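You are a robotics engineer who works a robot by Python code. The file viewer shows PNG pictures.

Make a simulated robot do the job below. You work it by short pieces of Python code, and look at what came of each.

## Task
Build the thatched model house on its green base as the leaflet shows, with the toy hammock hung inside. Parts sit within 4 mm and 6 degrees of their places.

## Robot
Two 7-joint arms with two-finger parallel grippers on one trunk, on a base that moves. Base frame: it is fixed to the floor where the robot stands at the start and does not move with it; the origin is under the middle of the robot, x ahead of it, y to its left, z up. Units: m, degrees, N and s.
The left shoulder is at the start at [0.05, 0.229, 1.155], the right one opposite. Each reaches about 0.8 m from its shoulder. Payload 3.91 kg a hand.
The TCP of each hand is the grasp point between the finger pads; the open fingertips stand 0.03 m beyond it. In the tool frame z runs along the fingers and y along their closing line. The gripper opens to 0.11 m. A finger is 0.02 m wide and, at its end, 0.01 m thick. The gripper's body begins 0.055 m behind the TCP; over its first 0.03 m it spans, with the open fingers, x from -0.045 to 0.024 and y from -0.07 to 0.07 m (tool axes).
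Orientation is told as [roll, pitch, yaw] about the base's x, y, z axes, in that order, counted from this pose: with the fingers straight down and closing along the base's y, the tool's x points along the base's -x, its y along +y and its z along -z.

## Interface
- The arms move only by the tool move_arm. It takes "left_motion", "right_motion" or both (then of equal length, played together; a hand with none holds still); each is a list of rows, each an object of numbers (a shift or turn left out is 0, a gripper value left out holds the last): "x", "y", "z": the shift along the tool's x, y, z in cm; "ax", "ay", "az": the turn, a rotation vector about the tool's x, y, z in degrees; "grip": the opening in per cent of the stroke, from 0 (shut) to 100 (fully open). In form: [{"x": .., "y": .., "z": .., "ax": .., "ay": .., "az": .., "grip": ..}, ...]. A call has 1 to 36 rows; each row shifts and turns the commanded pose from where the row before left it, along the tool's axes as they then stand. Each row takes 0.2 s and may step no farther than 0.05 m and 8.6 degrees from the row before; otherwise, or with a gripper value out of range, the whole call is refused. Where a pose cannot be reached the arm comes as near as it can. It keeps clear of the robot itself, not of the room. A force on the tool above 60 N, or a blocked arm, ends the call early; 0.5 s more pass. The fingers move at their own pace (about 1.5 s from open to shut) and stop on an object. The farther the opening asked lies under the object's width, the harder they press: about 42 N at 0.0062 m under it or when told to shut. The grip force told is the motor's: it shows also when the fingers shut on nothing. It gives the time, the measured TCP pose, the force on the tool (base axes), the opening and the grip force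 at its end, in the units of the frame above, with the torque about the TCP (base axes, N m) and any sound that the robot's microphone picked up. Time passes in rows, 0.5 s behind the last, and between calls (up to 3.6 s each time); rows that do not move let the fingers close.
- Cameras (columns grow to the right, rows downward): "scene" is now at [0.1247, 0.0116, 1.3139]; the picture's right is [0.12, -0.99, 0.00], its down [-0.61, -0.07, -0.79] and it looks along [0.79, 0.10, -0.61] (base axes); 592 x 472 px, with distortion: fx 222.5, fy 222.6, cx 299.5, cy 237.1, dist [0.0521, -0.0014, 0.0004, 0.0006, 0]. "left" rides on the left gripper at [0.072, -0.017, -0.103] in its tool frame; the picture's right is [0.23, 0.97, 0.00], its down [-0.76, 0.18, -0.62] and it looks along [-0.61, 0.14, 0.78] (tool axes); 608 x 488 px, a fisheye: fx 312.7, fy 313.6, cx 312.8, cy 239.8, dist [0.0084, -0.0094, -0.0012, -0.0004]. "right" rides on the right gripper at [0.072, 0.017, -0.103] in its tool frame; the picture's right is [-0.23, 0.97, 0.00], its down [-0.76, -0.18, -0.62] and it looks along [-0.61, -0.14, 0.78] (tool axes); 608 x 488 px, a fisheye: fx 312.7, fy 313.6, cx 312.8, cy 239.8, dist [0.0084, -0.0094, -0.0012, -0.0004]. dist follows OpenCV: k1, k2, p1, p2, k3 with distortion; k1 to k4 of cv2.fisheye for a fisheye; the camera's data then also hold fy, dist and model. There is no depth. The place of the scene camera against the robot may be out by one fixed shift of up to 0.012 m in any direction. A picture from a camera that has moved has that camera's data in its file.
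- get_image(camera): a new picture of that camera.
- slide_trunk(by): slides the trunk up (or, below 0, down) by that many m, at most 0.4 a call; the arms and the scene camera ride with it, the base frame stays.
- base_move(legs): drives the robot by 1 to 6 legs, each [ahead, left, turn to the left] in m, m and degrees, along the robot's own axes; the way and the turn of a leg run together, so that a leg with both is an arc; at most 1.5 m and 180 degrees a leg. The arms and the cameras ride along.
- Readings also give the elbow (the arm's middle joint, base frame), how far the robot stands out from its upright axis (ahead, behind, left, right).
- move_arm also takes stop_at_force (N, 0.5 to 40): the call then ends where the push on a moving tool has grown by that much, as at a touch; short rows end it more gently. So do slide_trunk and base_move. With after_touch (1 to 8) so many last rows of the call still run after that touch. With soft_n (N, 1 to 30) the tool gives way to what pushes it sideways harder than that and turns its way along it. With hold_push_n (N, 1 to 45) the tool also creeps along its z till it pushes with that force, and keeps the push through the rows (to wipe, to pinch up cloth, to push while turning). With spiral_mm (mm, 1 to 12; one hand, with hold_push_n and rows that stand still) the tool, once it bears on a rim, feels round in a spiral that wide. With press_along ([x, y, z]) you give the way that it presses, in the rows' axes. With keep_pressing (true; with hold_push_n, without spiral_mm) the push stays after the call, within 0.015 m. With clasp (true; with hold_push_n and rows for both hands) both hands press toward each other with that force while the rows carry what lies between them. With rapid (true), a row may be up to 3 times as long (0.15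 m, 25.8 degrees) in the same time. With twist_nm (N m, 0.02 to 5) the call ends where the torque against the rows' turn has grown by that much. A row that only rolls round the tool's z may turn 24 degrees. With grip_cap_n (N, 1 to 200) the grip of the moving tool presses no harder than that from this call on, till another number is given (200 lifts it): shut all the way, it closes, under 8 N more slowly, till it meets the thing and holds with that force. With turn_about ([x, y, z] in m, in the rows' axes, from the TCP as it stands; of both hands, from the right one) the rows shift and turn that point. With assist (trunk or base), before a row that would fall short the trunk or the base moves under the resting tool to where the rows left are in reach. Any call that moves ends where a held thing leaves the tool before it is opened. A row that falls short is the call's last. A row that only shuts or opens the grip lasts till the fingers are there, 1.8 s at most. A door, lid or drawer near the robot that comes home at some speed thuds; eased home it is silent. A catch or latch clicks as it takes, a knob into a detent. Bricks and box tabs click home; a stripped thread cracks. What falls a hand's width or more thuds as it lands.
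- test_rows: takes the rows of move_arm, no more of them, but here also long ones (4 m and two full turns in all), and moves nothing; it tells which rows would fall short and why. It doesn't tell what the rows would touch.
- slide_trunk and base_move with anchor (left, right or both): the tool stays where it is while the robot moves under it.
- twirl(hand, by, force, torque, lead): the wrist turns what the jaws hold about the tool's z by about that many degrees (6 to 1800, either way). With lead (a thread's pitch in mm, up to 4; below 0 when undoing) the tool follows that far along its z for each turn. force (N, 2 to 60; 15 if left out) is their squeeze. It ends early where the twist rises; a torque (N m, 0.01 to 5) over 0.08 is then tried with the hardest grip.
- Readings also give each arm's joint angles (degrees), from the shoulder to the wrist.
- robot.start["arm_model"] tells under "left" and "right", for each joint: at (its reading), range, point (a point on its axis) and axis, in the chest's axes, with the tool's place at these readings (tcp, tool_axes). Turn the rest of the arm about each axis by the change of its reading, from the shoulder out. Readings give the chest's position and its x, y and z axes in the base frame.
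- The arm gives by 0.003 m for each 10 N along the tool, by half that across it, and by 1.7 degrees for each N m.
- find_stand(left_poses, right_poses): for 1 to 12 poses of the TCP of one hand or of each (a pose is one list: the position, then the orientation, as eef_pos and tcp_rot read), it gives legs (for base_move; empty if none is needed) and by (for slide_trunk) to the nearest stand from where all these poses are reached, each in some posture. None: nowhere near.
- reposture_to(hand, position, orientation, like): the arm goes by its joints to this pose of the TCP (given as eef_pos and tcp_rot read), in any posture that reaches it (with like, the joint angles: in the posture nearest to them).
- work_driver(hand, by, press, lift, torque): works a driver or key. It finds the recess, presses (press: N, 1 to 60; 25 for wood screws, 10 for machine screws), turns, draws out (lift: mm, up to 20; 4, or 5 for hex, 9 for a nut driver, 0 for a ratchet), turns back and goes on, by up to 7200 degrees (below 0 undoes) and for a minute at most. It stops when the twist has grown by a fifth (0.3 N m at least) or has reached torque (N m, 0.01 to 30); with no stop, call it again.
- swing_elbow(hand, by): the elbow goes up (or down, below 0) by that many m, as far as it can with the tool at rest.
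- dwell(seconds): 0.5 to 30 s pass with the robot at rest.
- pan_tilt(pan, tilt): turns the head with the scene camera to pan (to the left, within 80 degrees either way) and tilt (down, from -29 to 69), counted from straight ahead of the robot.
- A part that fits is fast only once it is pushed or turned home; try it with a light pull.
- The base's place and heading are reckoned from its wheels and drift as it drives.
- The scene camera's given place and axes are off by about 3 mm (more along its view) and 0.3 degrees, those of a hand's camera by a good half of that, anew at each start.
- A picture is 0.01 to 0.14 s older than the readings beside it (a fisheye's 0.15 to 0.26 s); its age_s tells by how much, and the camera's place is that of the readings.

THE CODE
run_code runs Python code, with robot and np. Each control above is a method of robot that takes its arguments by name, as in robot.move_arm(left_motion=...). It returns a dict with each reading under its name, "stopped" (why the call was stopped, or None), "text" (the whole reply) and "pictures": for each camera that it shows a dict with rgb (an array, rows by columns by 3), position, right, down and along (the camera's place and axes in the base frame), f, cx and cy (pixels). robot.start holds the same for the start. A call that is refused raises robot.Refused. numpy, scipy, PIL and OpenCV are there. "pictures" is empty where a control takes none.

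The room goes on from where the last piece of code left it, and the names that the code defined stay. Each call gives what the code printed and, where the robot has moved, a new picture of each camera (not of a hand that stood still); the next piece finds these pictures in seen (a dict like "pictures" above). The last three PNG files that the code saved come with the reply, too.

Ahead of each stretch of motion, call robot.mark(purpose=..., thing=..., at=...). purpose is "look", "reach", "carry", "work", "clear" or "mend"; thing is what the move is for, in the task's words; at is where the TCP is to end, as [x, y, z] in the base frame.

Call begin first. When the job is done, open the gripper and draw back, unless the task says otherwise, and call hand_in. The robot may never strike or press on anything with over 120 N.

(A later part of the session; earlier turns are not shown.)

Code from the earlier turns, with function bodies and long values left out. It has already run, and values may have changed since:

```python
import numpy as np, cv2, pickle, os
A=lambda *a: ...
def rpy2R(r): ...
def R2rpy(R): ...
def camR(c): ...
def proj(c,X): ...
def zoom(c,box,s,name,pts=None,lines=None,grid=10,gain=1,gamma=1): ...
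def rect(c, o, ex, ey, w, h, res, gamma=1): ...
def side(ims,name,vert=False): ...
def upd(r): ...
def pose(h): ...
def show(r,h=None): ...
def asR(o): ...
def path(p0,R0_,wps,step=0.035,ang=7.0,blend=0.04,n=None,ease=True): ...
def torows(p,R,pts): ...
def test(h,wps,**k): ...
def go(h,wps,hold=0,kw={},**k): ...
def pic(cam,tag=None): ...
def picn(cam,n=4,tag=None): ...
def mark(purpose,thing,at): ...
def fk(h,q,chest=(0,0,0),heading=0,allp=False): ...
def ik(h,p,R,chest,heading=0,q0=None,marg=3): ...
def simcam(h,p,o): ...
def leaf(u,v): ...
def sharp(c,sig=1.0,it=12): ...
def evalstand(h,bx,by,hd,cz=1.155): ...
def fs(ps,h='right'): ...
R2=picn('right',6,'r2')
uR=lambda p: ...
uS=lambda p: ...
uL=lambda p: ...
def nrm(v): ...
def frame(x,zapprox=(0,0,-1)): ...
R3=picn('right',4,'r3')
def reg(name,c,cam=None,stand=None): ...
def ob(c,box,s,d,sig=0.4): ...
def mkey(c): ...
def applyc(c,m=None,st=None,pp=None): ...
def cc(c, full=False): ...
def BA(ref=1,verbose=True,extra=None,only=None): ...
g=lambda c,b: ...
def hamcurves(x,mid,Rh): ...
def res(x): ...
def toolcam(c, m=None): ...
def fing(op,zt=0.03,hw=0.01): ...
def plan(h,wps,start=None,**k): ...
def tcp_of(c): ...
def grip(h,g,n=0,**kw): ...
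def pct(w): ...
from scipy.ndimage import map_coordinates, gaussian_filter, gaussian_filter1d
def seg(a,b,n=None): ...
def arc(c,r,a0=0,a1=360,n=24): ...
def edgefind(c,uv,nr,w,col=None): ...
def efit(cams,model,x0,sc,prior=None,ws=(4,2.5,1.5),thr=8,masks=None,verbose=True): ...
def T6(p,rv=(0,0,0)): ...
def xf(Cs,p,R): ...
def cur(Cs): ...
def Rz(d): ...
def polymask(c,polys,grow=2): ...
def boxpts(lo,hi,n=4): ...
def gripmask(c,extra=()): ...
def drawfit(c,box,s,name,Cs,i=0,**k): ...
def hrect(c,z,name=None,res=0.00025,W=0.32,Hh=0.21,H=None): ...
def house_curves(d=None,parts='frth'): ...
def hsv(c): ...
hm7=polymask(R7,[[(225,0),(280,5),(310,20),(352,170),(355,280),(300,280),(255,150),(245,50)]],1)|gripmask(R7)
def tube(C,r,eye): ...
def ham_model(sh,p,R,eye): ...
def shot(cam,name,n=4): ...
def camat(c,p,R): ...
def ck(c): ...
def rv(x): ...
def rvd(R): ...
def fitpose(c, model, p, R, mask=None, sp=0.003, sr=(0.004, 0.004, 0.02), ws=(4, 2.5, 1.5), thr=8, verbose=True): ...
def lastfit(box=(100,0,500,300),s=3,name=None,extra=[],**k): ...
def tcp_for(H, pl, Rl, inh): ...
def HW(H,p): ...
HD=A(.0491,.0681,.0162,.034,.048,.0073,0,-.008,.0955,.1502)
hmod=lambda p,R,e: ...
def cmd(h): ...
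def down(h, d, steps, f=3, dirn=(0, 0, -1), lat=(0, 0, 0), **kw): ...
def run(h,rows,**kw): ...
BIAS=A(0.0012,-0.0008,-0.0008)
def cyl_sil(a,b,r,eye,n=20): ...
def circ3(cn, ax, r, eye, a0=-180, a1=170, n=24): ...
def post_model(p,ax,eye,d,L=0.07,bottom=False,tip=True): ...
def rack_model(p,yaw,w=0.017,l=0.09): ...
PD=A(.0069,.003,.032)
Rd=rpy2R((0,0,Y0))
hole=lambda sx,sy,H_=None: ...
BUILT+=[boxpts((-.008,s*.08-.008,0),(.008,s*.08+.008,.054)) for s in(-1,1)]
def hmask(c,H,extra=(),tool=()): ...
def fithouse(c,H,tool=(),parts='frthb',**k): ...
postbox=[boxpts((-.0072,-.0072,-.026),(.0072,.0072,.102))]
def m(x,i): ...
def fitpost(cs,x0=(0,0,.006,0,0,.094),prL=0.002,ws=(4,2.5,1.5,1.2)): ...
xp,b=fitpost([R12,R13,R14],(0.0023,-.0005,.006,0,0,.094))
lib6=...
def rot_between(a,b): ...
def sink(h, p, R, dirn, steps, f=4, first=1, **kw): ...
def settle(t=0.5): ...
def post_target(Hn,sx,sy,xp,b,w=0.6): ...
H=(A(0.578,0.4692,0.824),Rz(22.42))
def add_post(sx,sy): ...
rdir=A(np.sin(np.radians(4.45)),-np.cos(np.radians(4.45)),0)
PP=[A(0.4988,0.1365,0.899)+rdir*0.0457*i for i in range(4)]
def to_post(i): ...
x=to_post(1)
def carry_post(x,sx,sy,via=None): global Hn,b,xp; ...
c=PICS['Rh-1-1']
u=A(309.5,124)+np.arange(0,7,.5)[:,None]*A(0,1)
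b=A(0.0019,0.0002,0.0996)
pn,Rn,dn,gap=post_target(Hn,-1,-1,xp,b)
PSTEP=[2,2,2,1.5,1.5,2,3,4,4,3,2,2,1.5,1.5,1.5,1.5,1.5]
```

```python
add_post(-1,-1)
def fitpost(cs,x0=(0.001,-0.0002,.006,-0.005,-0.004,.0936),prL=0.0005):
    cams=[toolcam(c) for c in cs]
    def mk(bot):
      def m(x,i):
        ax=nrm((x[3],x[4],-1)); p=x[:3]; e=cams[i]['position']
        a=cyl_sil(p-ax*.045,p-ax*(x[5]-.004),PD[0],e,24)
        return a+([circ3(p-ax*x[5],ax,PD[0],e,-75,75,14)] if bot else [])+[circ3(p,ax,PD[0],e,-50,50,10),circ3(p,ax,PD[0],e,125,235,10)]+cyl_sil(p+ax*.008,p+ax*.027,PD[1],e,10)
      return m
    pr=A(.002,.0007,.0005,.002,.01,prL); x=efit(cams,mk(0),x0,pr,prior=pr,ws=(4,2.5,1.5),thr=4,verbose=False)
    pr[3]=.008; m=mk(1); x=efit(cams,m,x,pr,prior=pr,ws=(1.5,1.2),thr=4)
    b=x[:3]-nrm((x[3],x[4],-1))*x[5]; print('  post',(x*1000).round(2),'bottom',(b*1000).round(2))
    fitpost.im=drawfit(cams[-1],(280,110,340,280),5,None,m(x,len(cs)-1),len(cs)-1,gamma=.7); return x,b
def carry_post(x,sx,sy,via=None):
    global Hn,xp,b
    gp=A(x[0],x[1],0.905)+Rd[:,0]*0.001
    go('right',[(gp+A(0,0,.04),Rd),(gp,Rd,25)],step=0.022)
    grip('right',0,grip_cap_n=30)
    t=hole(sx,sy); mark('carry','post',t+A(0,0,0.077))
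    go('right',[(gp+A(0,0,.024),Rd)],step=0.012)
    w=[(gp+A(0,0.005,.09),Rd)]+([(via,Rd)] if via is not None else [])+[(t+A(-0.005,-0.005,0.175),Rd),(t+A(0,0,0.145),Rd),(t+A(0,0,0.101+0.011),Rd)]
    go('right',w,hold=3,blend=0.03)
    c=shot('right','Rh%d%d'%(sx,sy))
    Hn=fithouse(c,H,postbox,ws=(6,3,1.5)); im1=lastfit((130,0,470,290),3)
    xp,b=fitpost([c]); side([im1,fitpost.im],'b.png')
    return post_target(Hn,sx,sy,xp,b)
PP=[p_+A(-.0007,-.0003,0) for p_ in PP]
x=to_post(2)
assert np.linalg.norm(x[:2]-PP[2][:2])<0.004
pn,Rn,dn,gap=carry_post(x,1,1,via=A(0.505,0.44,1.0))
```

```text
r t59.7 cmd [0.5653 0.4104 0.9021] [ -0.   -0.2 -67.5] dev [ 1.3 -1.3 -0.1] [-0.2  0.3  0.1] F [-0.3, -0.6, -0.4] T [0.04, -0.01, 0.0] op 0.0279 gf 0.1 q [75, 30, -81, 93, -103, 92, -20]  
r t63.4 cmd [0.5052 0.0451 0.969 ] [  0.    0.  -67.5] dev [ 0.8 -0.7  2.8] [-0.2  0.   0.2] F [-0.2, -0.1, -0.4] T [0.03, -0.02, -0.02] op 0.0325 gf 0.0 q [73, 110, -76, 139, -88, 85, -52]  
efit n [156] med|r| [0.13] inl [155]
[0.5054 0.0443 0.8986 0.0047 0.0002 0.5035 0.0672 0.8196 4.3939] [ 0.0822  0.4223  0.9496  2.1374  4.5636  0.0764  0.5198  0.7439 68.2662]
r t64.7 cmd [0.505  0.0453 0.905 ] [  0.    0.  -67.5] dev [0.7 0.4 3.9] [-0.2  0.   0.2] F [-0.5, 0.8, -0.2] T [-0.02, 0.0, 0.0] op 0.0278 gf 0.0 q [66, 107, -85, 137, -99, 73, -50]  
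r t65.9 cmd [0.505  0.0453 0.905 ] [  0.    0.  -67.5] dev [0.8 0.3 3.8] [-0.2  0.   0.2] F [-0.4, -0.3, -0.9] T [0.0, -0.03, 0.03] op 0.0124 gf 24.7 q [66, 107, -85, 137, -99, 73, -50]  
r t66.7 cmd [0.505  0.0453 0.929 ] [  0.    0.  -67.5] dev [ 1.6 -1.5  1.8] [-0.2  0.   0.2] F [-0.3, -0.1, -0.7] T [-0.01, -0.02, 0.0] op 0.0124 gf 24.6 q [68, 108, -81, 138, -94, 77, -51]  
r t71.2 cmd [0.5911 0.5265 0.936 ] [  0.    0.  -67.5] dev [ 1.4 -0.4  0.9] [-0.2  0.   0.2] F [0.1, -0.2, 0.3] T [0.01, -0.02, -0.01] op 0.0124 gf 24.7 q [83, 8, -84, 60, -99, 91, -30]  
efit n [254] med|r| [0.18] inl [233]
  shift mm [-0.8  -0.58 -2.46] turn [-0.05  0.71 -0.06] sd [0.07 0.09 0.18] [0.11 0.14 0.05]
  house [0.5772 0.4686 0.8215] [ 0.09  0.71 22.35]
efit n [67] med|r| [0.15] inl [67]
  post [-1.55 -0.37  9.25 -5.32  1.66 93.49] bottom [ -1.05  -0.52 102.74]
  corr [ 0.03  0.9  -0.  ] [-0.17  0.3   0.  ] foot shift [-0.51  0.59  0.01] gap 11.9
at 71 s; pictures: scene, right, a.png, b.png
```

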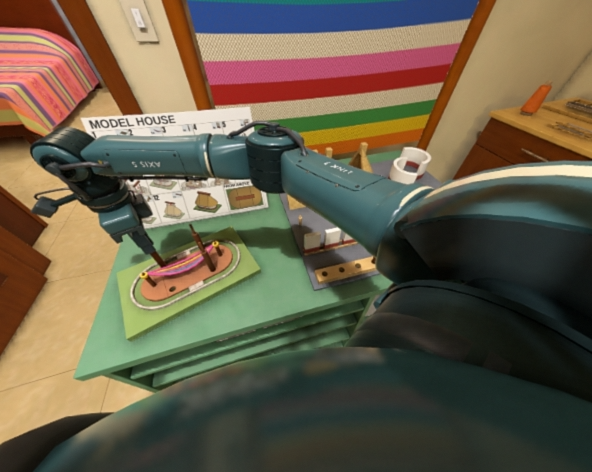

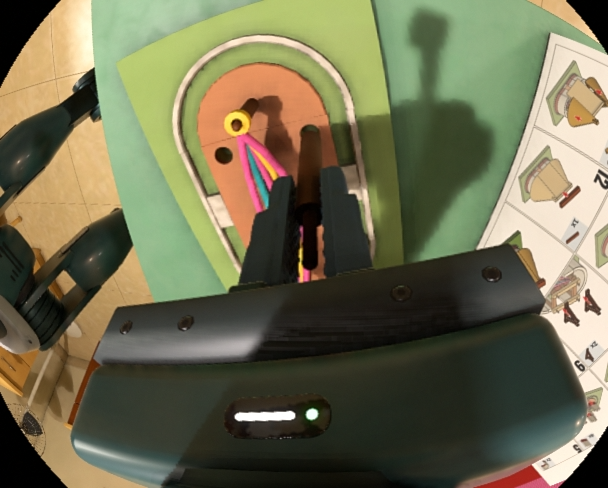

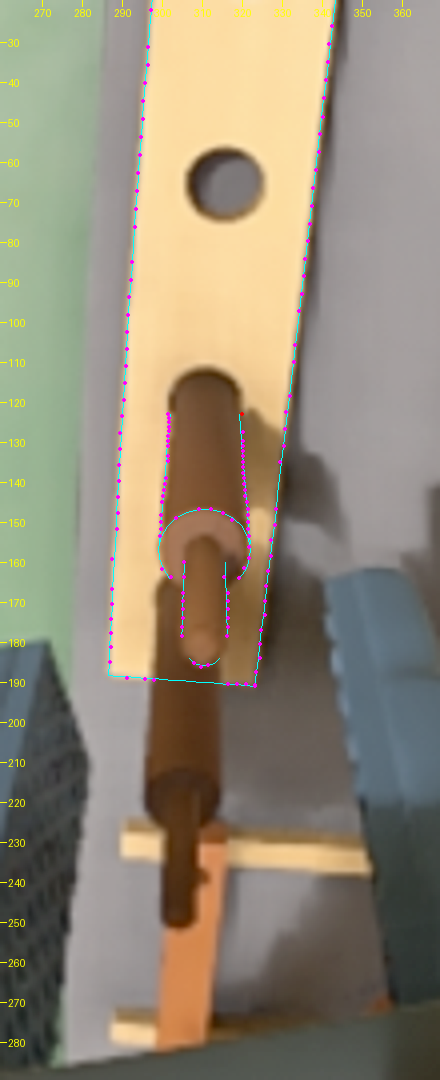

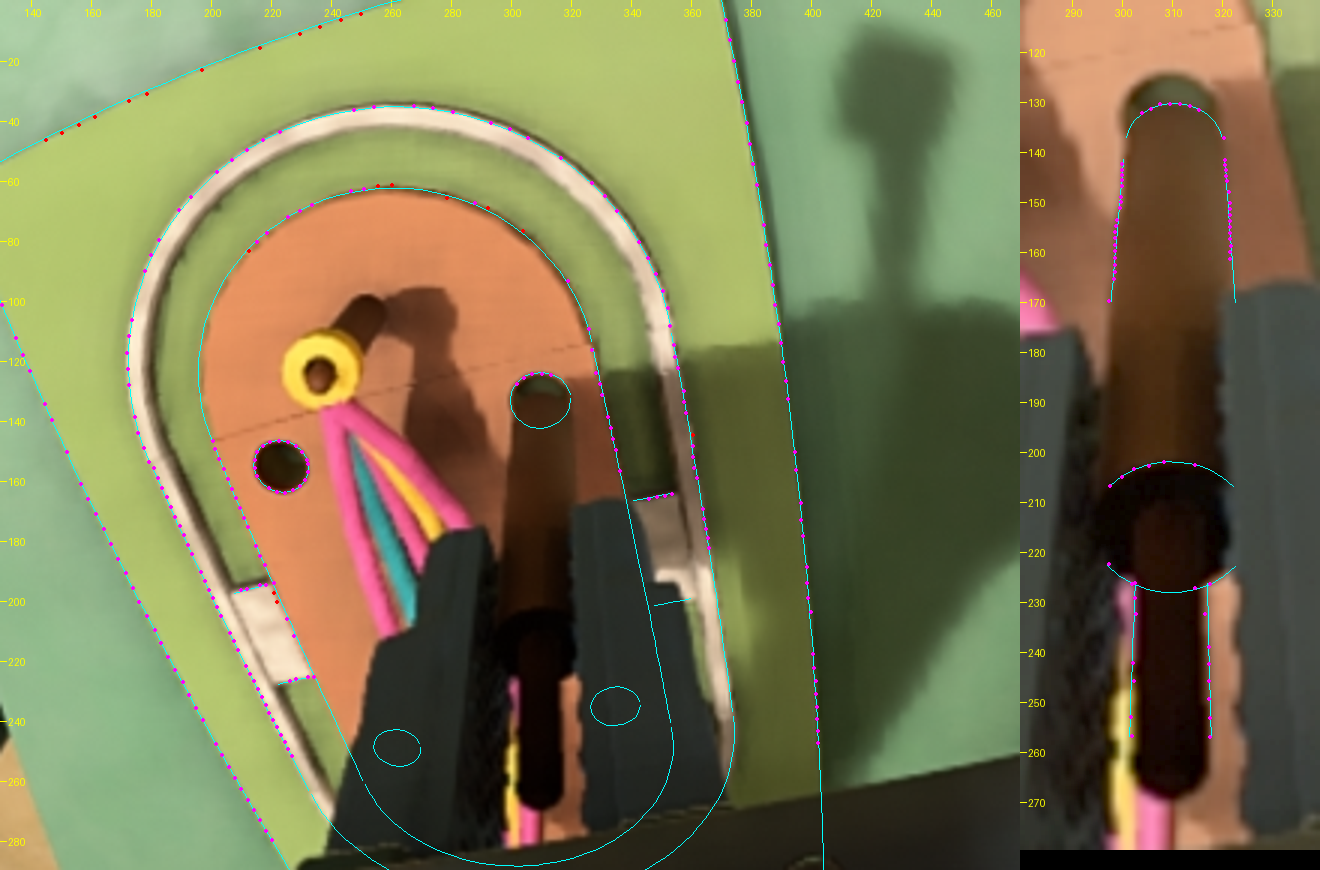

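```python
PSTEP=[2.5,2.5,2,2,1.5,1.5,2,3,4,4,3,2,2,1.5,1.5,1.5,1.5,1.5]
r=sink('right',pn,Rn,dn,PSTEP,f=4,first=2)
def anchor(c,tool=(),**k):
    Hn=fithouse(c,H,tool,**k); d=H[0]-Hn[0]
    if np.linalg.norm(d)<0.006 and (np.abs(efit.res[0])<.7).sum()>60:
        p,R=CMD['right']; CMD['right']=(p+d,R); c['cmd']=CMD['right']; BIAS[:]-=d; print('  anchored',(d*1000).round(1),'tcp',(p+d).round(4))
    else: print('  NOT anchored')
    return Hn
c=shot('right','Ra'); anchor(c,postbox,ws=(6,3,1.5))
```

```text
stop; left to go [-0.1 -0.  -6.1]
r t74.9 cmd [0.5907 0.5274 0.9026] [ -0.3  -0.  -67.5] dev [2.1 1.3 1.8] [-0.1 -0.3  0.2] F [-0.3, 0.3, -0.5] T [-0.01, 0.02, 0.01] op 0.0124 gf 24.4 q [80, 7, -85, 58, -100, 88, -31] STOP stopped in row 16 (right hand): the force on the tool changed by as much as was asked; the commanded pose now  
efit n [225] med|r| [0.16] inl [202]
  shift mm [-0.98 -0.32 -4.02] turn [-0.22  1.14 -0.07] sd [0.07 0.07 0.15] [0.1  0.11 0.05]
  house [0.577  0.4689 0.82  ] [ 0.01  1.17 22.35]
  anchored [1.  0.3 4. ] tcp [0.5917 0.5277 0.9066]
at 75 s; pictures: scene, right
```

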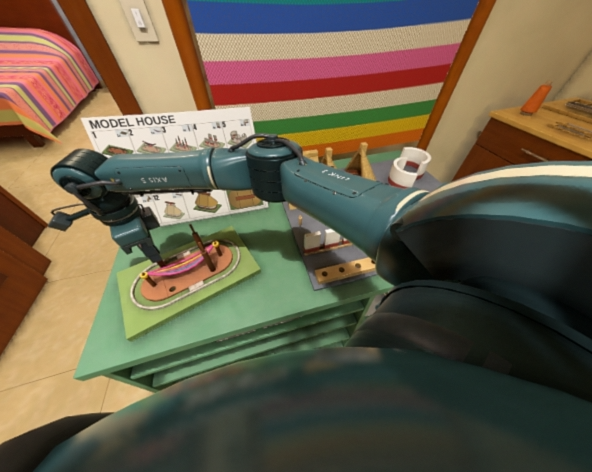

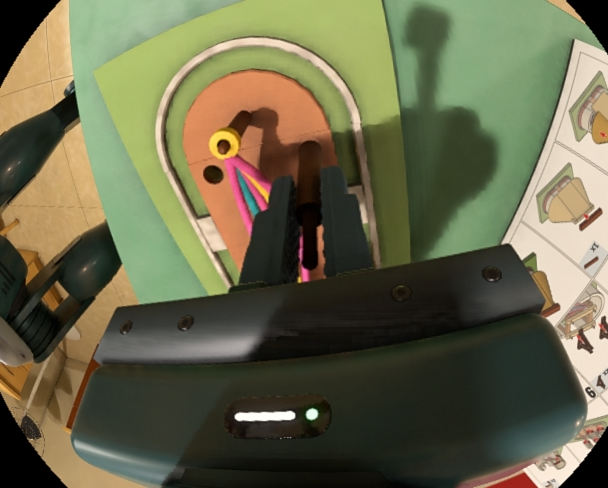

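```python
add_post(1,1)
def house_curves2(d,eye):
    # eye in the house frame: only top edges that face away from the eye (true occluding edges) or flat borders
    rf,ro,th,hx,hy,hr,zr,zb,bw,bl,sl,ri=d
    C=[]
    def stad(r,z):
        return [arc((0,sl,z),r,0,180,50),arc((0,-sl,z),r,180,360,50),seg((r,-.058,z),(r,.058,z),40),seg((-r,.058,z),(-r,-.058,z),40)]
    C+=stad(rf,0)+stad(ro,zr)
    for sx in(-1,1):
        for sy in(-1,1): C.append(seg((sx*.051,sy*th,0),(sx*.061,sy*th,0),6)); C.append(arc((sx*hx,sy*hy,0),hr,0,350,20))
    C+=[seg((bw,-bl,zb),(bw,bl,zb),60),seg((-bw,-bl,zb),(-bw,bl,zb),60),seg((-bw,bl,zb),(bw,bl,zb),40),seg((-bw,-bl,zb),(bw,-bl,zb),40)]
    return C
names=['R7','R8','R9','R14','Rh-1-1','Rh11','Ra']; cs=[PICS[n] for n in names]; cams=[ck(c) for c in cs]
B0=list(BUILT); mks=[]; H0s=[]
for n,c in zip(names,cs):
    if n in('R7','R8','R9'): mk=hm7
    else: mk=hmask(c,H,tool=postbox)
    mks.append(mk); H0s.append(fitpose(ck(c),hmod,*H,mk,ws=(6,3,1.5),verbose=False))
def m(x,i):
    q=x[12+6*i:18+6*i]; return xf(house_curves2(x[:12],None),H0s[i][0]+q[:3],rv(q[3:])@H0s[i][1])
x0=np.r_[HD,.06,.063,np.zeros(6*len(cs))]; pr=np.r_[[.001]*3,.0003,.0001,.001,.002,.002,.002,.002,.001,.001,[.002,.002,.002,.02,.02,.02]*len(cs)]
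x=efit(cams,m,x0,pr,prior=pr,masks=mks,ws=(1.5,1.2)); print(x[:12]*1000,efit.sd[:12]*1000)
for i,n in enumerate(names):
    q=x[12+6*i:18+6*i]; pk,Rk=cs[i]['cmd']; pr_,Rr_=tcp_of(cs[i]); print(n,(H0s[i][0]+q[:3]).round(4),rvd(rv(q[3:])@H0s[i][1]@Rz(-22.4)).round(2),'read dev',rvd(Rr_@Rk.T).round(2),'cam dev',rvd(camR(cc(cs[i])).T@camR(cams[i])).round(2))
drawfit(cams[-1],(80,0,430,290),4,'a.png',m(x,len(cs)-1),len(cs)-1)
```

```text
efit n [236, 216, 204, 237, 194, 240, 224] med|r| [0.08, 0.09, 0.1, 0.08, 0.08, 0.11, 0.12] inl [235, 211, 202, 235, 192, 238, 223]
[ 49.216   68.0559  16.2071  34.1026  47.9535   7.3175   0.4285  -5.8948  94.9637 149.5584  60.5557  63.    ] [0.1249 0.176  0.0572 0.0942 0.1179 0.0351 0.1634 0.2598 0.2579 0.382  0.1736 1.    ]
R7 [0.5774 0.4692 0.8242] [ 0.28 -0.1   0.2 ] read dev [-0.35  0.07  0.01] cam dev [-0.15 -0.02 -0.09]
R8 [0.5768 0.4693 0.8234] [ 0.37 -0.16  0.03] read dev [-0.43  0.17  0.11] cam dev [-0.39  0.07  0.15]
R9 [0.5773 0.4689 0.8233] [ 0.28 -0.16  0.  ] read dev [-0.33  0.21  0.01] cam dev [-0.27  0.15  0.2 ]
R14 [0.5785 0.4692 0.824 ] [ 0.39 -0.09 -0.06] read dev [-0.48  0.12  0.1 ] cam dev [-0.33  0.1   0.22]
Rh-1-1 [0.578  0.4692 0.8235] [ 0.2  -0.09 -0.07] read dev [-0.52  0.22  0.1 ] cam dev [-0.19  0.1   0.11]
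Rh11 [0.5772 0.4684 0.8214] [ 0.13  0.18 -0.05] read dev [-0.22  0.02  0.2 ] cam dev [-0.07  0.11  0.06]
Ra [0.578  0.4688 0.8239] [-0.07  0.52 -0.06] read dev [-0.14 -0.33  0.2 ] cam dev [-0.03 -0.28  0.12]
at 75 s; pictures: a.png
```

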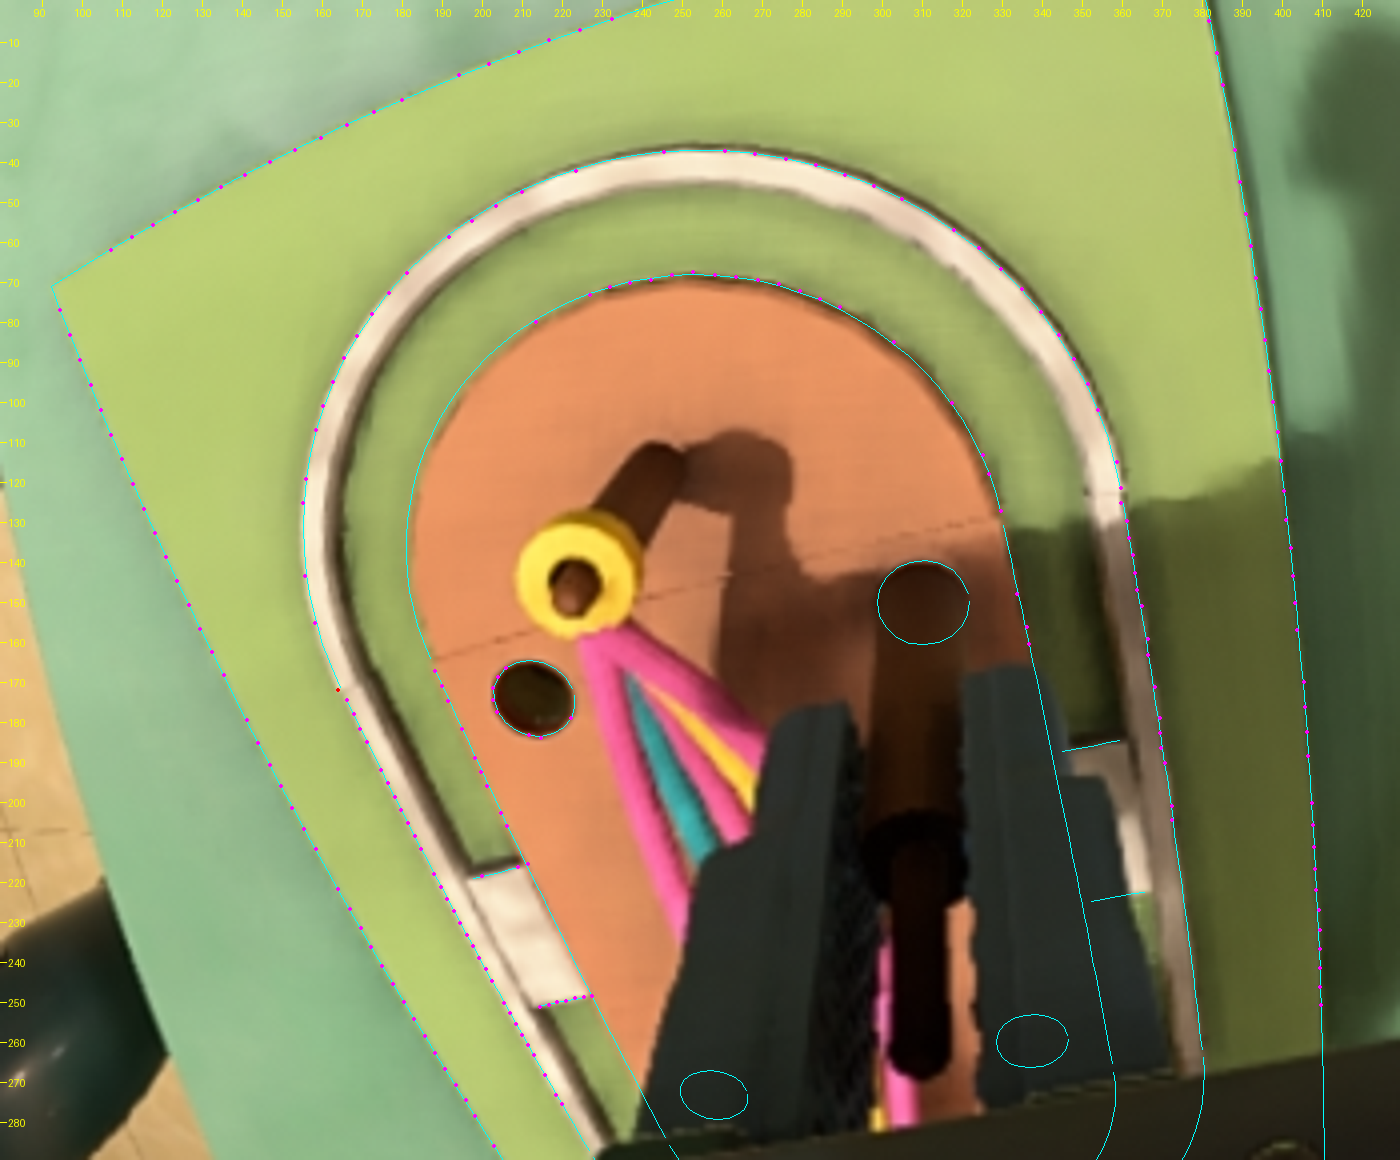

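```python
HD2=x[:12].copy()
def house_curves(d=None,parts=None): return house_curves2(HD2,None)
H=(A(0.578,0.4692,0.824),Rz(22.4))
def anchor(c,tool=(),w=0.8,**k):
    Hn=fithouse(c,H,tool,**k); p,R=c['cmd']
    Q=H[1]@Hn[1].T; pn=H[0]+Q@(p-Hn[0]); d=pn-p; a=rvd(Q)
    if np.linalg.norm(d)<0.007 and np.abs(a).max()<1.2 and (np.abs(efit.res[0])<.7).sum()>60:
        CMD['right']=(pn,Q@R); c['cmd']=CMD['right']; BIAS[:]-=d; print('  anchored',(d*1000).round(1),a.round(2),'tcp',pn.round(4),R2rpy(Q@R).round(2)); return True
    print('  NOT anchored',(d*1000).round(1),a.round(2)); return False
anchor(c,postbox)
x=to_post(3)
assert np.linalg.norm(x[:2]-PP[3][:2])<0.004
pn,Rn,dn,gap=carry_post(x,-1,1,via=A(0.49,0.42,1.0))
```

```text
efit n [229] med|r| [0.1] inl [224]
  shift mm [-0.08 -0.38 -0.05] turn [-0.03  0.43 -0.07] sd [0.07 0.07 0.15] [0.09 0.12 0.05]
  house [0.5779 0.4688 0.8239] [ 0.05  0.43 22.33]
  anchored [-0.6  0.3  0.2] [ 0.03 -0.43  0.07] tcp [0.5911 0.5281 0.9068] [  0.06  -0.18 -67.43]
r t75.7 cmd [0.5911 0.5281 0.9068] [  0.1  -0.2 -67.4] dev [ 2.  -2.  -3.3] [-0.2  0.1  0.1] F [-0.3, -0.7, -0.2] T [0.02, 0.04, -0.02] op 0.0276 gf 0.0 q [80, 7, -85, 58, -100, 88, -31]  
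r t80.1 cmd [ 0.5087 -0.0005  0.969 ] [  0.    0.  -67.5] dev [ 1.8 -2.1  1.7] [-0.3  0.3  0.2] F [0.3, -0.2, 0.4] T [0.04, -0.03, -0.01] op 0.0336 gf 0.0 q [78, 117, -82, 135, -88, 85, -63]  
efit n [131] med|r| [0.16] inl [131]
[ 0.5095 -0.0008  0.8992 -0.0037 -0.0008  0.5044  0.0687  0.8209  4.4236] [  0.0839   0.3701   0.8614   2.382    4.9331   0.1019   0.4057   0.9216 108.0427]
r t81.3 cmd [0.5091 0.0002 0.905 ] [  0.    0.  -67.5] dev [ 0.2 -1.7 -0.1] [-0.4  0.4  0.1] F [0.0, 0.8, -0.3] T [-0.02, 0.0, -0.01] op 0.0272 gf 0.0 q [73, 114, -92, 134, -97, 73, -61]  
r t82.3 cmd [0.5091 0.0002 0.905 ] [  0.    0.  -67.5] dev [0.7 0.4 1.6] [-0.3  0.3  0.2] F [0.2, 0.0, -0.2] T [0.0, -0.01, -0.05] op 0.013 gf 27.6 q [73, 114, -92, 134, -97, 73, -61]  
r t83.1 cmd [0.5091 0.0002 0.929 ] [  0.    0.  -67.5] dev [-0.3  0.1  0.6] [-0.3  0.3  0.2] F [0.0, -0.2, -0.5] T [-0.03, -0.01, 0.01] op 0.0127 gf 27.2 q [75, 116, -88, 135, -93, 78, -62]  
r t87.6 cmd [0.5283 0.5006 0.936 ] [  0.    0.  -67.5] dev [ 2.1 -0.9 -1.9] [-0.3  0.3  0.2] F [0.6, 0.3, 0.3] T [0.0, 0.0, 0.0] op 0.0127 gf 27.7 q [81, 14, -83, 80, -99, 94, -16]  
efit n [189] med|r| [0.13] inl [185]
  shift mm [-0.1  -1.37  0.23] turn [ 0.17 -0.17 -0.05] sd [0.09 0.07 0.21] [0.16 0.14 0.06]
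  house [0.5779 0.4678 0.8242] [ 0.13 -0.2  22.35]
efit n [57] med|r| [0.14] inl [57]
  post [-3.03 -0.43  6.63 -8.36 -1.59 93.58] bottom [ -2.25  -0.28 100.2 ]
  corr [-0.99  1.15 -0.01] [-0.19 -0.16 -0.  ] foot shift [-0.71  0.82  0.  ] gap 11.6
at 88 s; pictures: scene, right, a.png, b.png
```

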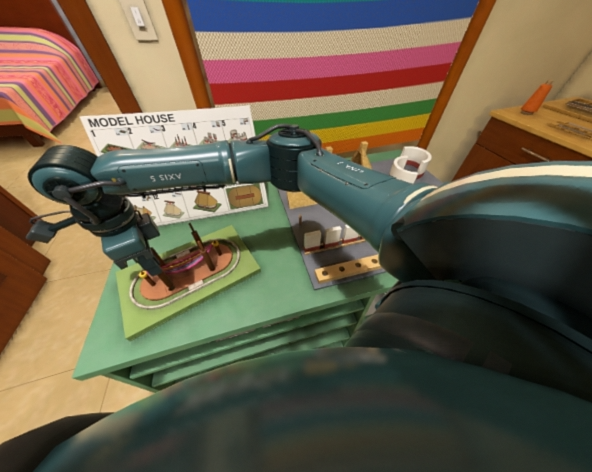

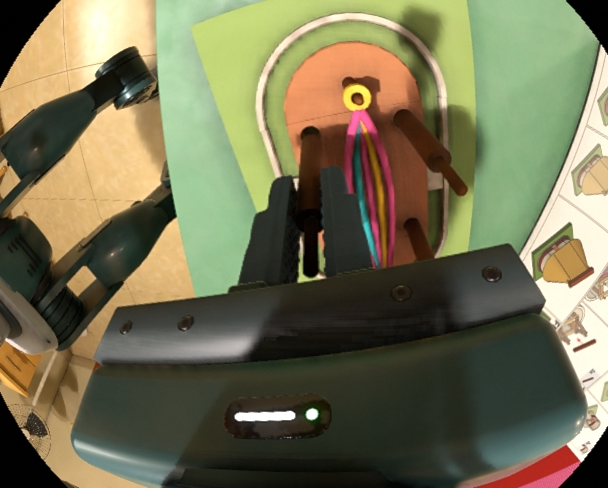

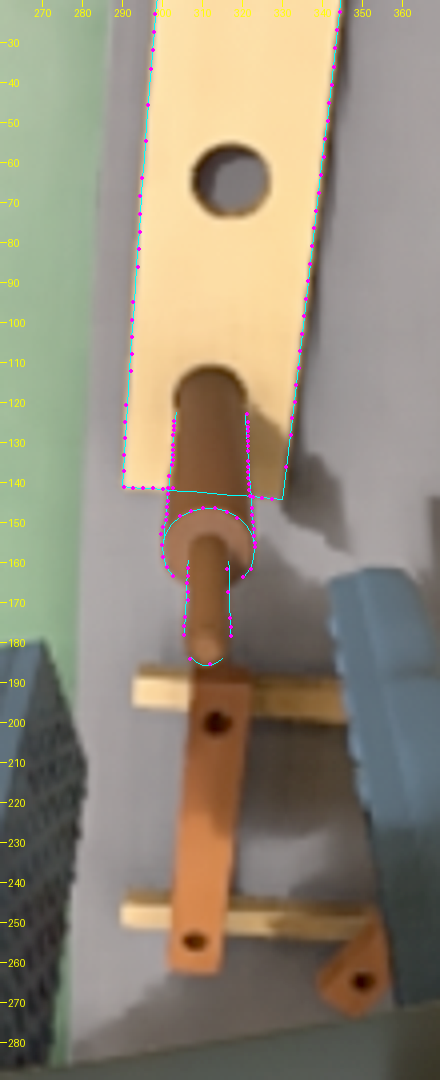

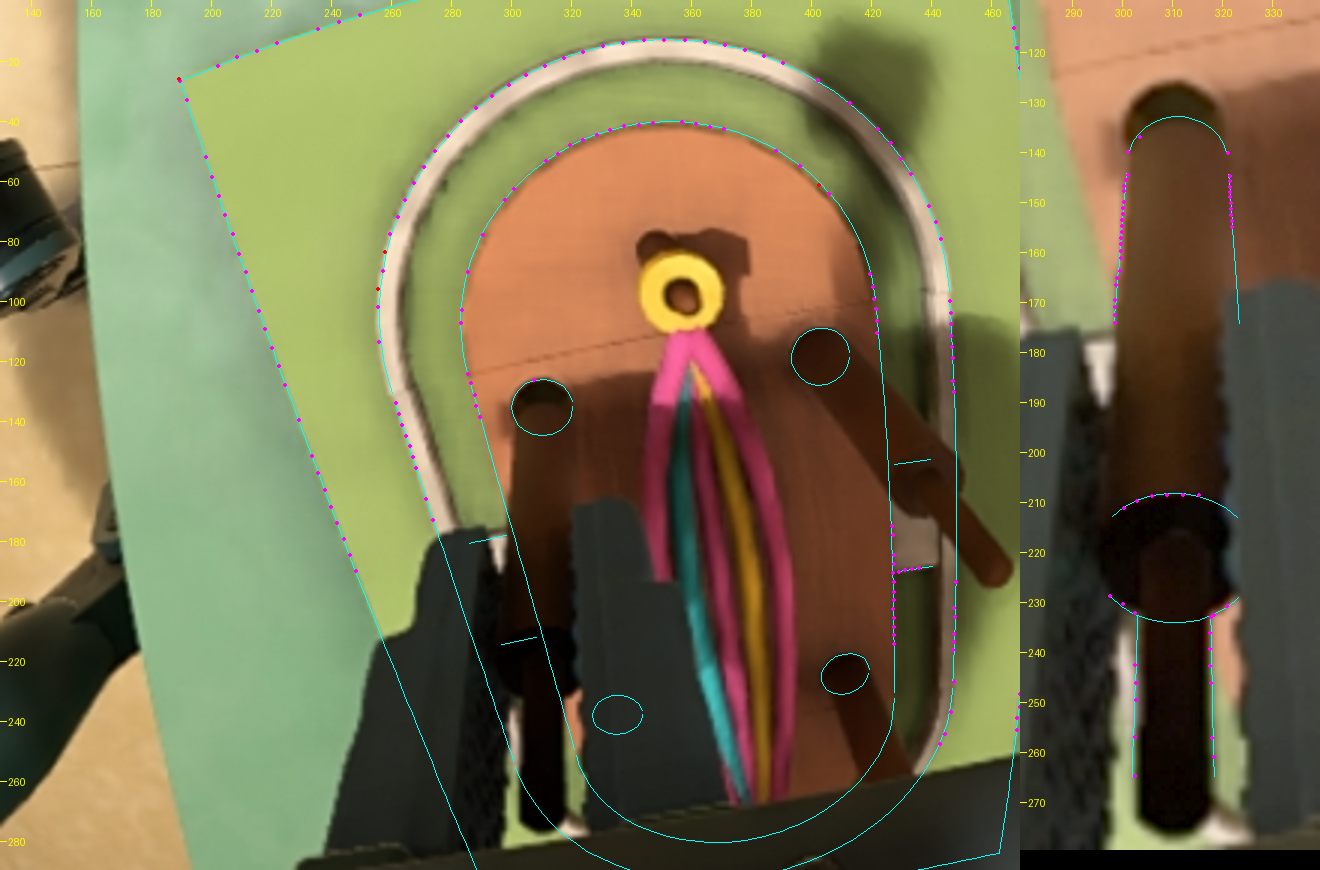

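```python
c=PICS['Rh-11']; u=A(310.8,129)+np.arange(0,7,.5)[:,None]*A(0,1)
pf=np.stack([map_coordinates(c['rgb'][...,i].astype(float),[u[:,1],u[:,0]],order=1) for i in range(3)],1); print(np.c_[u[:,1],pf.round()].T)
t=toolcam(c); print(proj(t,circ3(b,(0,0,-1),PD[0],t['position'],0,0,1)))
r=sink('right',pn,Rn,dn,PSTEP,f=4,first=2)
c=shot('right','Ra2'); anchor(c,postbox,ws=(6,3,1.5))
```

```text
[[129.  129.5 130.  130.5 131.  131.5 132.  132.5 133.  133.5 134.  134.5 135.  135.5]
 [ 27.   27.   27.   27.   28.   27.   27.   29.   32.   37.   43.   48.   52.   54. ]
 [ 21.   21.   20.   20.   21.   19.   18.   18.   19.   22.   26.   28.   31.   31. ]
 [  6.    6.    6.    6.    6.    5.    4.    4.    5.    7.   10.   12.   14.   14. ]]
[[311.1916 132.8149]]
  stop; left to go [ 0.   0.  -7.1]
r t91.2 cmd [0.5274 0.5019 0.9036] [  0.1  -0.2 -67.5] dev [ 1.2 -1.  -0.5] [-0.2  0.5  0.2] F [0.4, 0.4, 0.6] T [0.01, -0.01, -0.04] op 0.0127 gf 26.9 q [78, 13, -85, 79, -102, 90, -16] STOP stopped in row 15 (right hand): the force on the tool changed by as much as was asked; the commanded pose now  
efit n [159] med|r| [0.16] inl [152]
  shift mm [ 0.43 -1.28 -0.58] turn [ 0.16 -0.31 -0.1 ] sd [0.09 0.07 0.17] [0.13 0.13 0.06]
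  house [0.5784 0.4679 0.8234] [ 0.1  -0.34 22.3 ]
  anchored [-0.1  1.4  0.8] [-0.16  0.31  0.1 ] tcp [0.5273 0.5033 0.9044] [ -0.27  -0.27 -67.4 ]
at 91 s; pictures: scene, right
```

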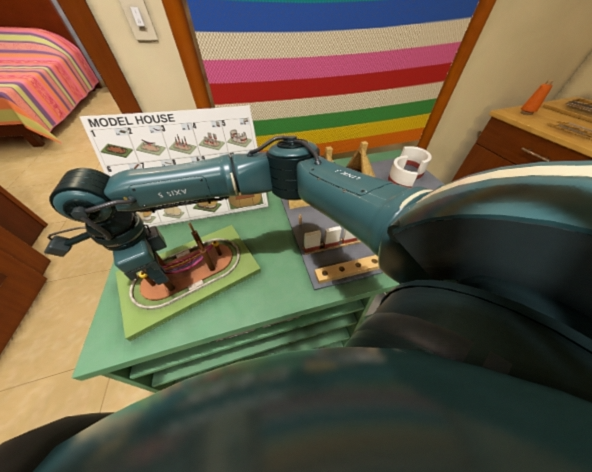

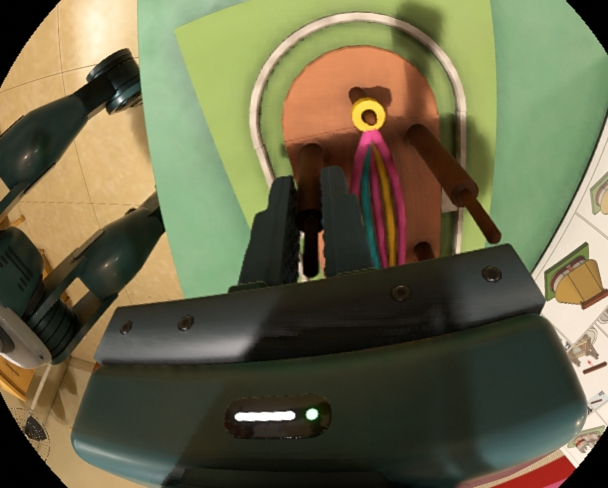

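```python
add_post(-1,1)
lib6+=r'''
def box_edges(lo,hi,p,R,eye,zmin=None,graze=0.03,dn=0.0015,skip=()):
    lo,hi=A(lo),A(hi); e=R.T@(eye-p); out=[]
    for ax in range(3):
        o=[k for k in range(3) if k!=ax]
        for s0 in(0,1):
            for s1 in(0,1):
                a=lo.copy(); a[o[0]]=(lo,hi)[s0][o[0]]; a[o[1]]=(lo,hi)[s1][o[1]]; b=a.copy(); b[ax]=hi[ax]
                if (ax,s0,s1) in skip: continue
                if zmin is not None:
                    if b[2]<=zmin: continue
                    a[2]=max(a[2],zmin)
                v=VIS.get('eye',e); d=nrm(v-(a+b)/2); f0=d[o[0]]*(2*s0-1); f1=d[o[1]]*(2*s1-1)
                if max(f0,f1)>graze:
                    m=0.06; out.append(seg(a+(b-a)*m,b-(b-a)*m,VIS.get('n',14))@R.T+p)
    return out
VIS={}
def fixvis(model,p0,R0_,eye):
    # visibility is decided once, at the first pose
    e0=R0_.T@(eye-p0); C0=model(np.zeros(3),np.eye(3),e0)
    return lambda p,R,e: xf(C0,p,R)
'''
open('lib6.py','w').write(lib6); exec(lib6)
KY=4.42; Rw_=rpy2R((0,0,KY-90))
w1=(PTS['w1_fl']+PTS['w1_nr']+PTS['w1_fr']+PTS['w1_nl'])/4; w2=(PTS['w2_fl']+PTS['w2_nr']+PTS['w2_fr']+PTS['w2_nl'])/4; print(w1,w2)
WP=[A(0.5888,0.1468,0.876)+rdir*0.057*i for i in range(4)]
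WT=[(1,-1),(-1,-1),(1,1),(-1,1)]
def to_wall(i,thing='post',op=25):
    p,R=cmd('right'); mark('clear',thing,p+A(0,0,.07)); grip('right',op)
    g=WP[i]+Rw_[:,0]*(-0.012*WT[i][1])+A(0,0,0.013)
    mark('reach','straight wall',g)
    go('right',[(A(p[0],p[1],0.985),R),(g+A(0,0.03,.09),Rw_,27),(g+A(0,0,.035),Rw_)],hold=3,blend=0.025)
    return shot('right','Rw%d'%i)
c=to_wall(0)
k=ck(c); WD=A(.011,.042,.072)
wall_box=lambda p,R,e,zmin=-0.06: box_edges((-WD[0]/2,-WD[1]/2,-WD[2]),(WD[0]/2,WD[1]/2,0),p,R,e,zmin)
zoom(k,(220,60,400,290),5,'a.png',lines=wall_box(WP[0],Rz(KY),k['position'],None)+wall_box(WP[1],Rz(KY),k['position']),grid=20)
```

```text
[0.5895 0.1458 0.8756] [0.5938 0.0895 0.8761]
r t91.7 cmd [0.5273 0.5033 0.9044] [ -0.3  -0.3 -67.4] dev [ 0.5 -1.5 -0.9] [0.  0.1 0.1] F [0.2, -0.4, 0.7] T [0.01, -0.01, -0.06] op 0.0275 gf 0.1 q [78, 13, -85, 79, -102, 91, -16]  
r t95.5 cmd [0.5879 0.1588 0.924 ] [  0.    0.  -85.6] dev [-1.4 -2.8 -2.1] [-0.1  0.1 -0.1] F [-0.9, -0.6, 0.1] T [-0.02, 0.02, 0.01] op 0.0298 gf 0.1 q [70, 78, -77, 120, -97, 87, -22]
at 96 s; pictures: scene, right, a.png
```

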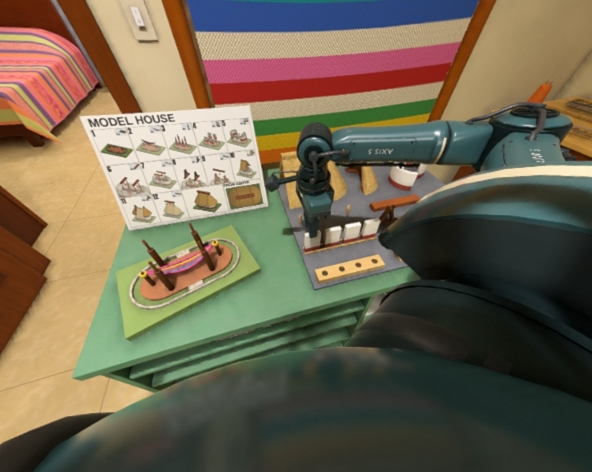

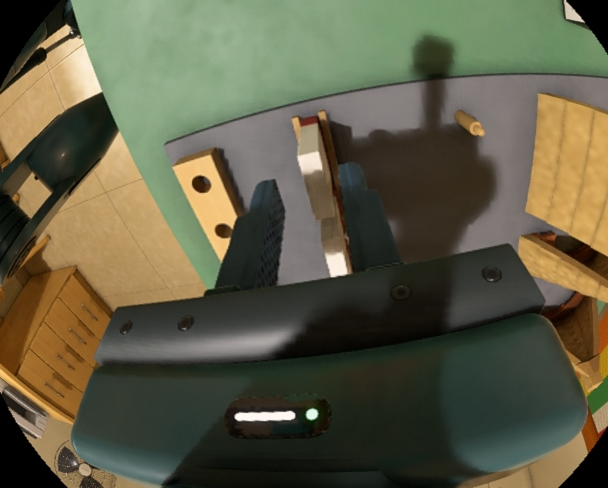

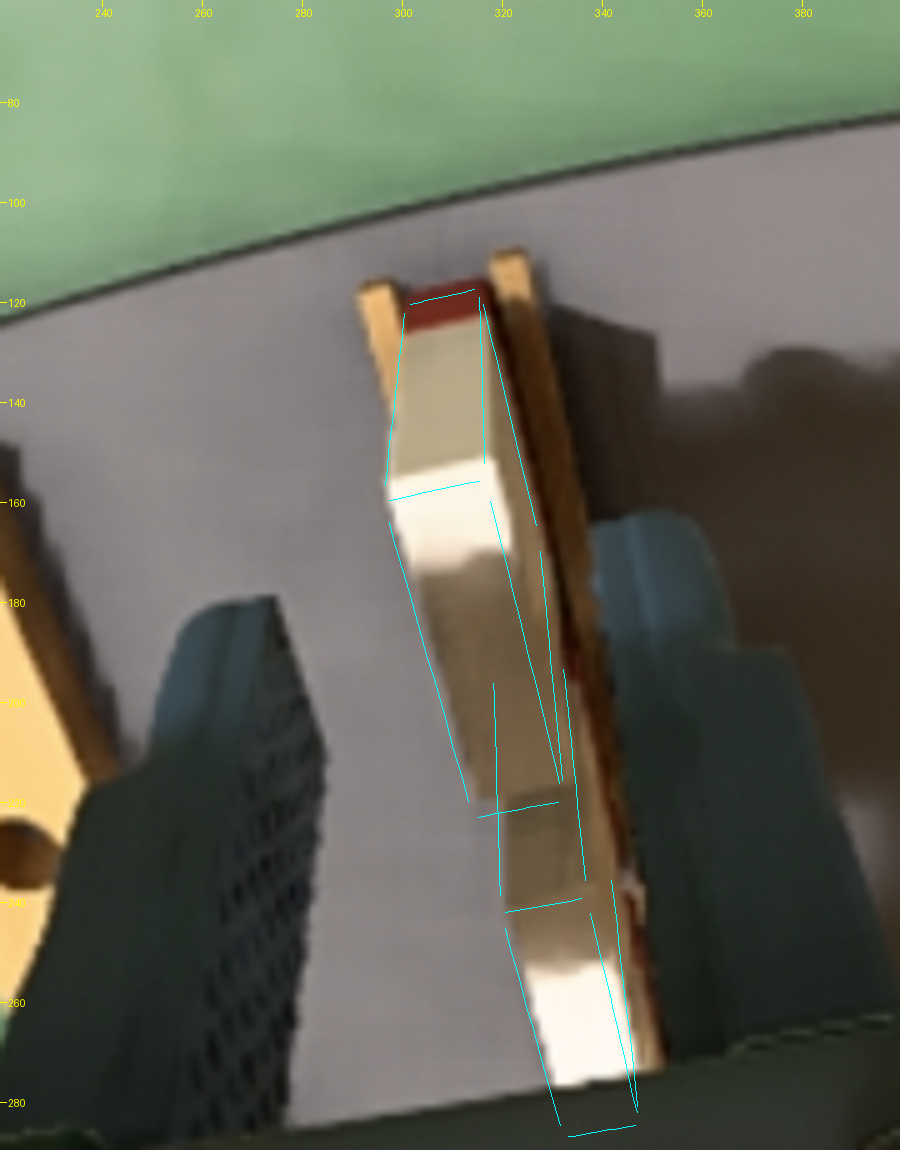

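```python
def wall_model(p,R,eye,d,zmin=-0.058,band=True):
    t,w,h,bh=d; e=R.T@(eye-p)
    C=box_edges((-t/2,-w/2,-h),(t/2,w/2,0),p,R,eye,zmin)
    v=VIS.get('eye',e)
    if band:
        z=-h+bh
        for s in(-1,1):
            if s*v[1]>w/2+.005: C.append(seg((-t*.42,s*w/2,z),(t*.42,s*w/2,z),8)@R.T+p)
            if s*v[0]>t/2+.03: C.append(seg((s*t/2,-w*.45,z),(s*t/2,w*.45,z),14)@R.T+p)
    return C
cs=[c,PICS['Rp1'],PICS['Rp2'],R2,R3]; cams=[ck(q) for q in cs[:3]]+[cc(R2,True),cc(R3,True)]
p0=A(0.5893,0.149,0.876)
def m(x,i):
    o=np.zeros(3) if i==0 else x[10+3*(i-1):13+3*(i-1)]
    VIS['eye']=Rz(KY).T@(cams[i]['position']-p0)
    C=wall_model(x[:3]+o,rv(x[3:6])@Rz(KY),cams[i]['position'],x[6:10])
    if i==0: C.append(seg((-.004,x[7]/2,-x[8]),(.004,x[7]/2,-x[8]),6)@(rv(x[3:6])@Rz(KY)).T+x[:3])
    VIS.clear(); return C
x0=np.r_[p0,0,0,0,.011,.042,.072,.014,[0,-.002,0]*2,[0,-.003,0]*2]
pr=np.r_[.002,.002,.002,.003,.02,.02,.001,.001,.002,.003,[.002,.002,.0015]*4]
x=efit(cams,m,x0,pr,prior=pr,masks=[gripmask(q) for q in cs]); print(x[:10]*1000,efit.sd[:10]*1000); print(x[10:]*1000)
side([drawfit(cams[0],(280,100,350,230),6,None,m(x,0),0),drawfit(cams[1],(400,35,480,135),6,None,m(x,1),1),drawfit(cams[3],(335,150,400,215),6,None,m(x,3),3)],'a.png')
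```

```text
efit n [82, 84, 59, 85, 84] med|r| [0.18, 0.08, 0.07, 0.12, 0.12] inl [80, 84, 59, 85, 83]
[589.8393 149.5034 876.5061   3.8543  -2.0598   5.6522  11.9346  41.9184  68.7598  19.1797] [0.1132 0.5413 1.0018 2.2883 2.7452 2.5209 0.1114 0.2738 0.9859 0.8788]
[-0.9922 -2.0439 -2.5804 -0.9554 -2.7063 -3.4701  0.7629 -2.8209 -2.4256 -0.4361 -3.7435 -0.736 ]
at 96 s; pictures: a.png
```

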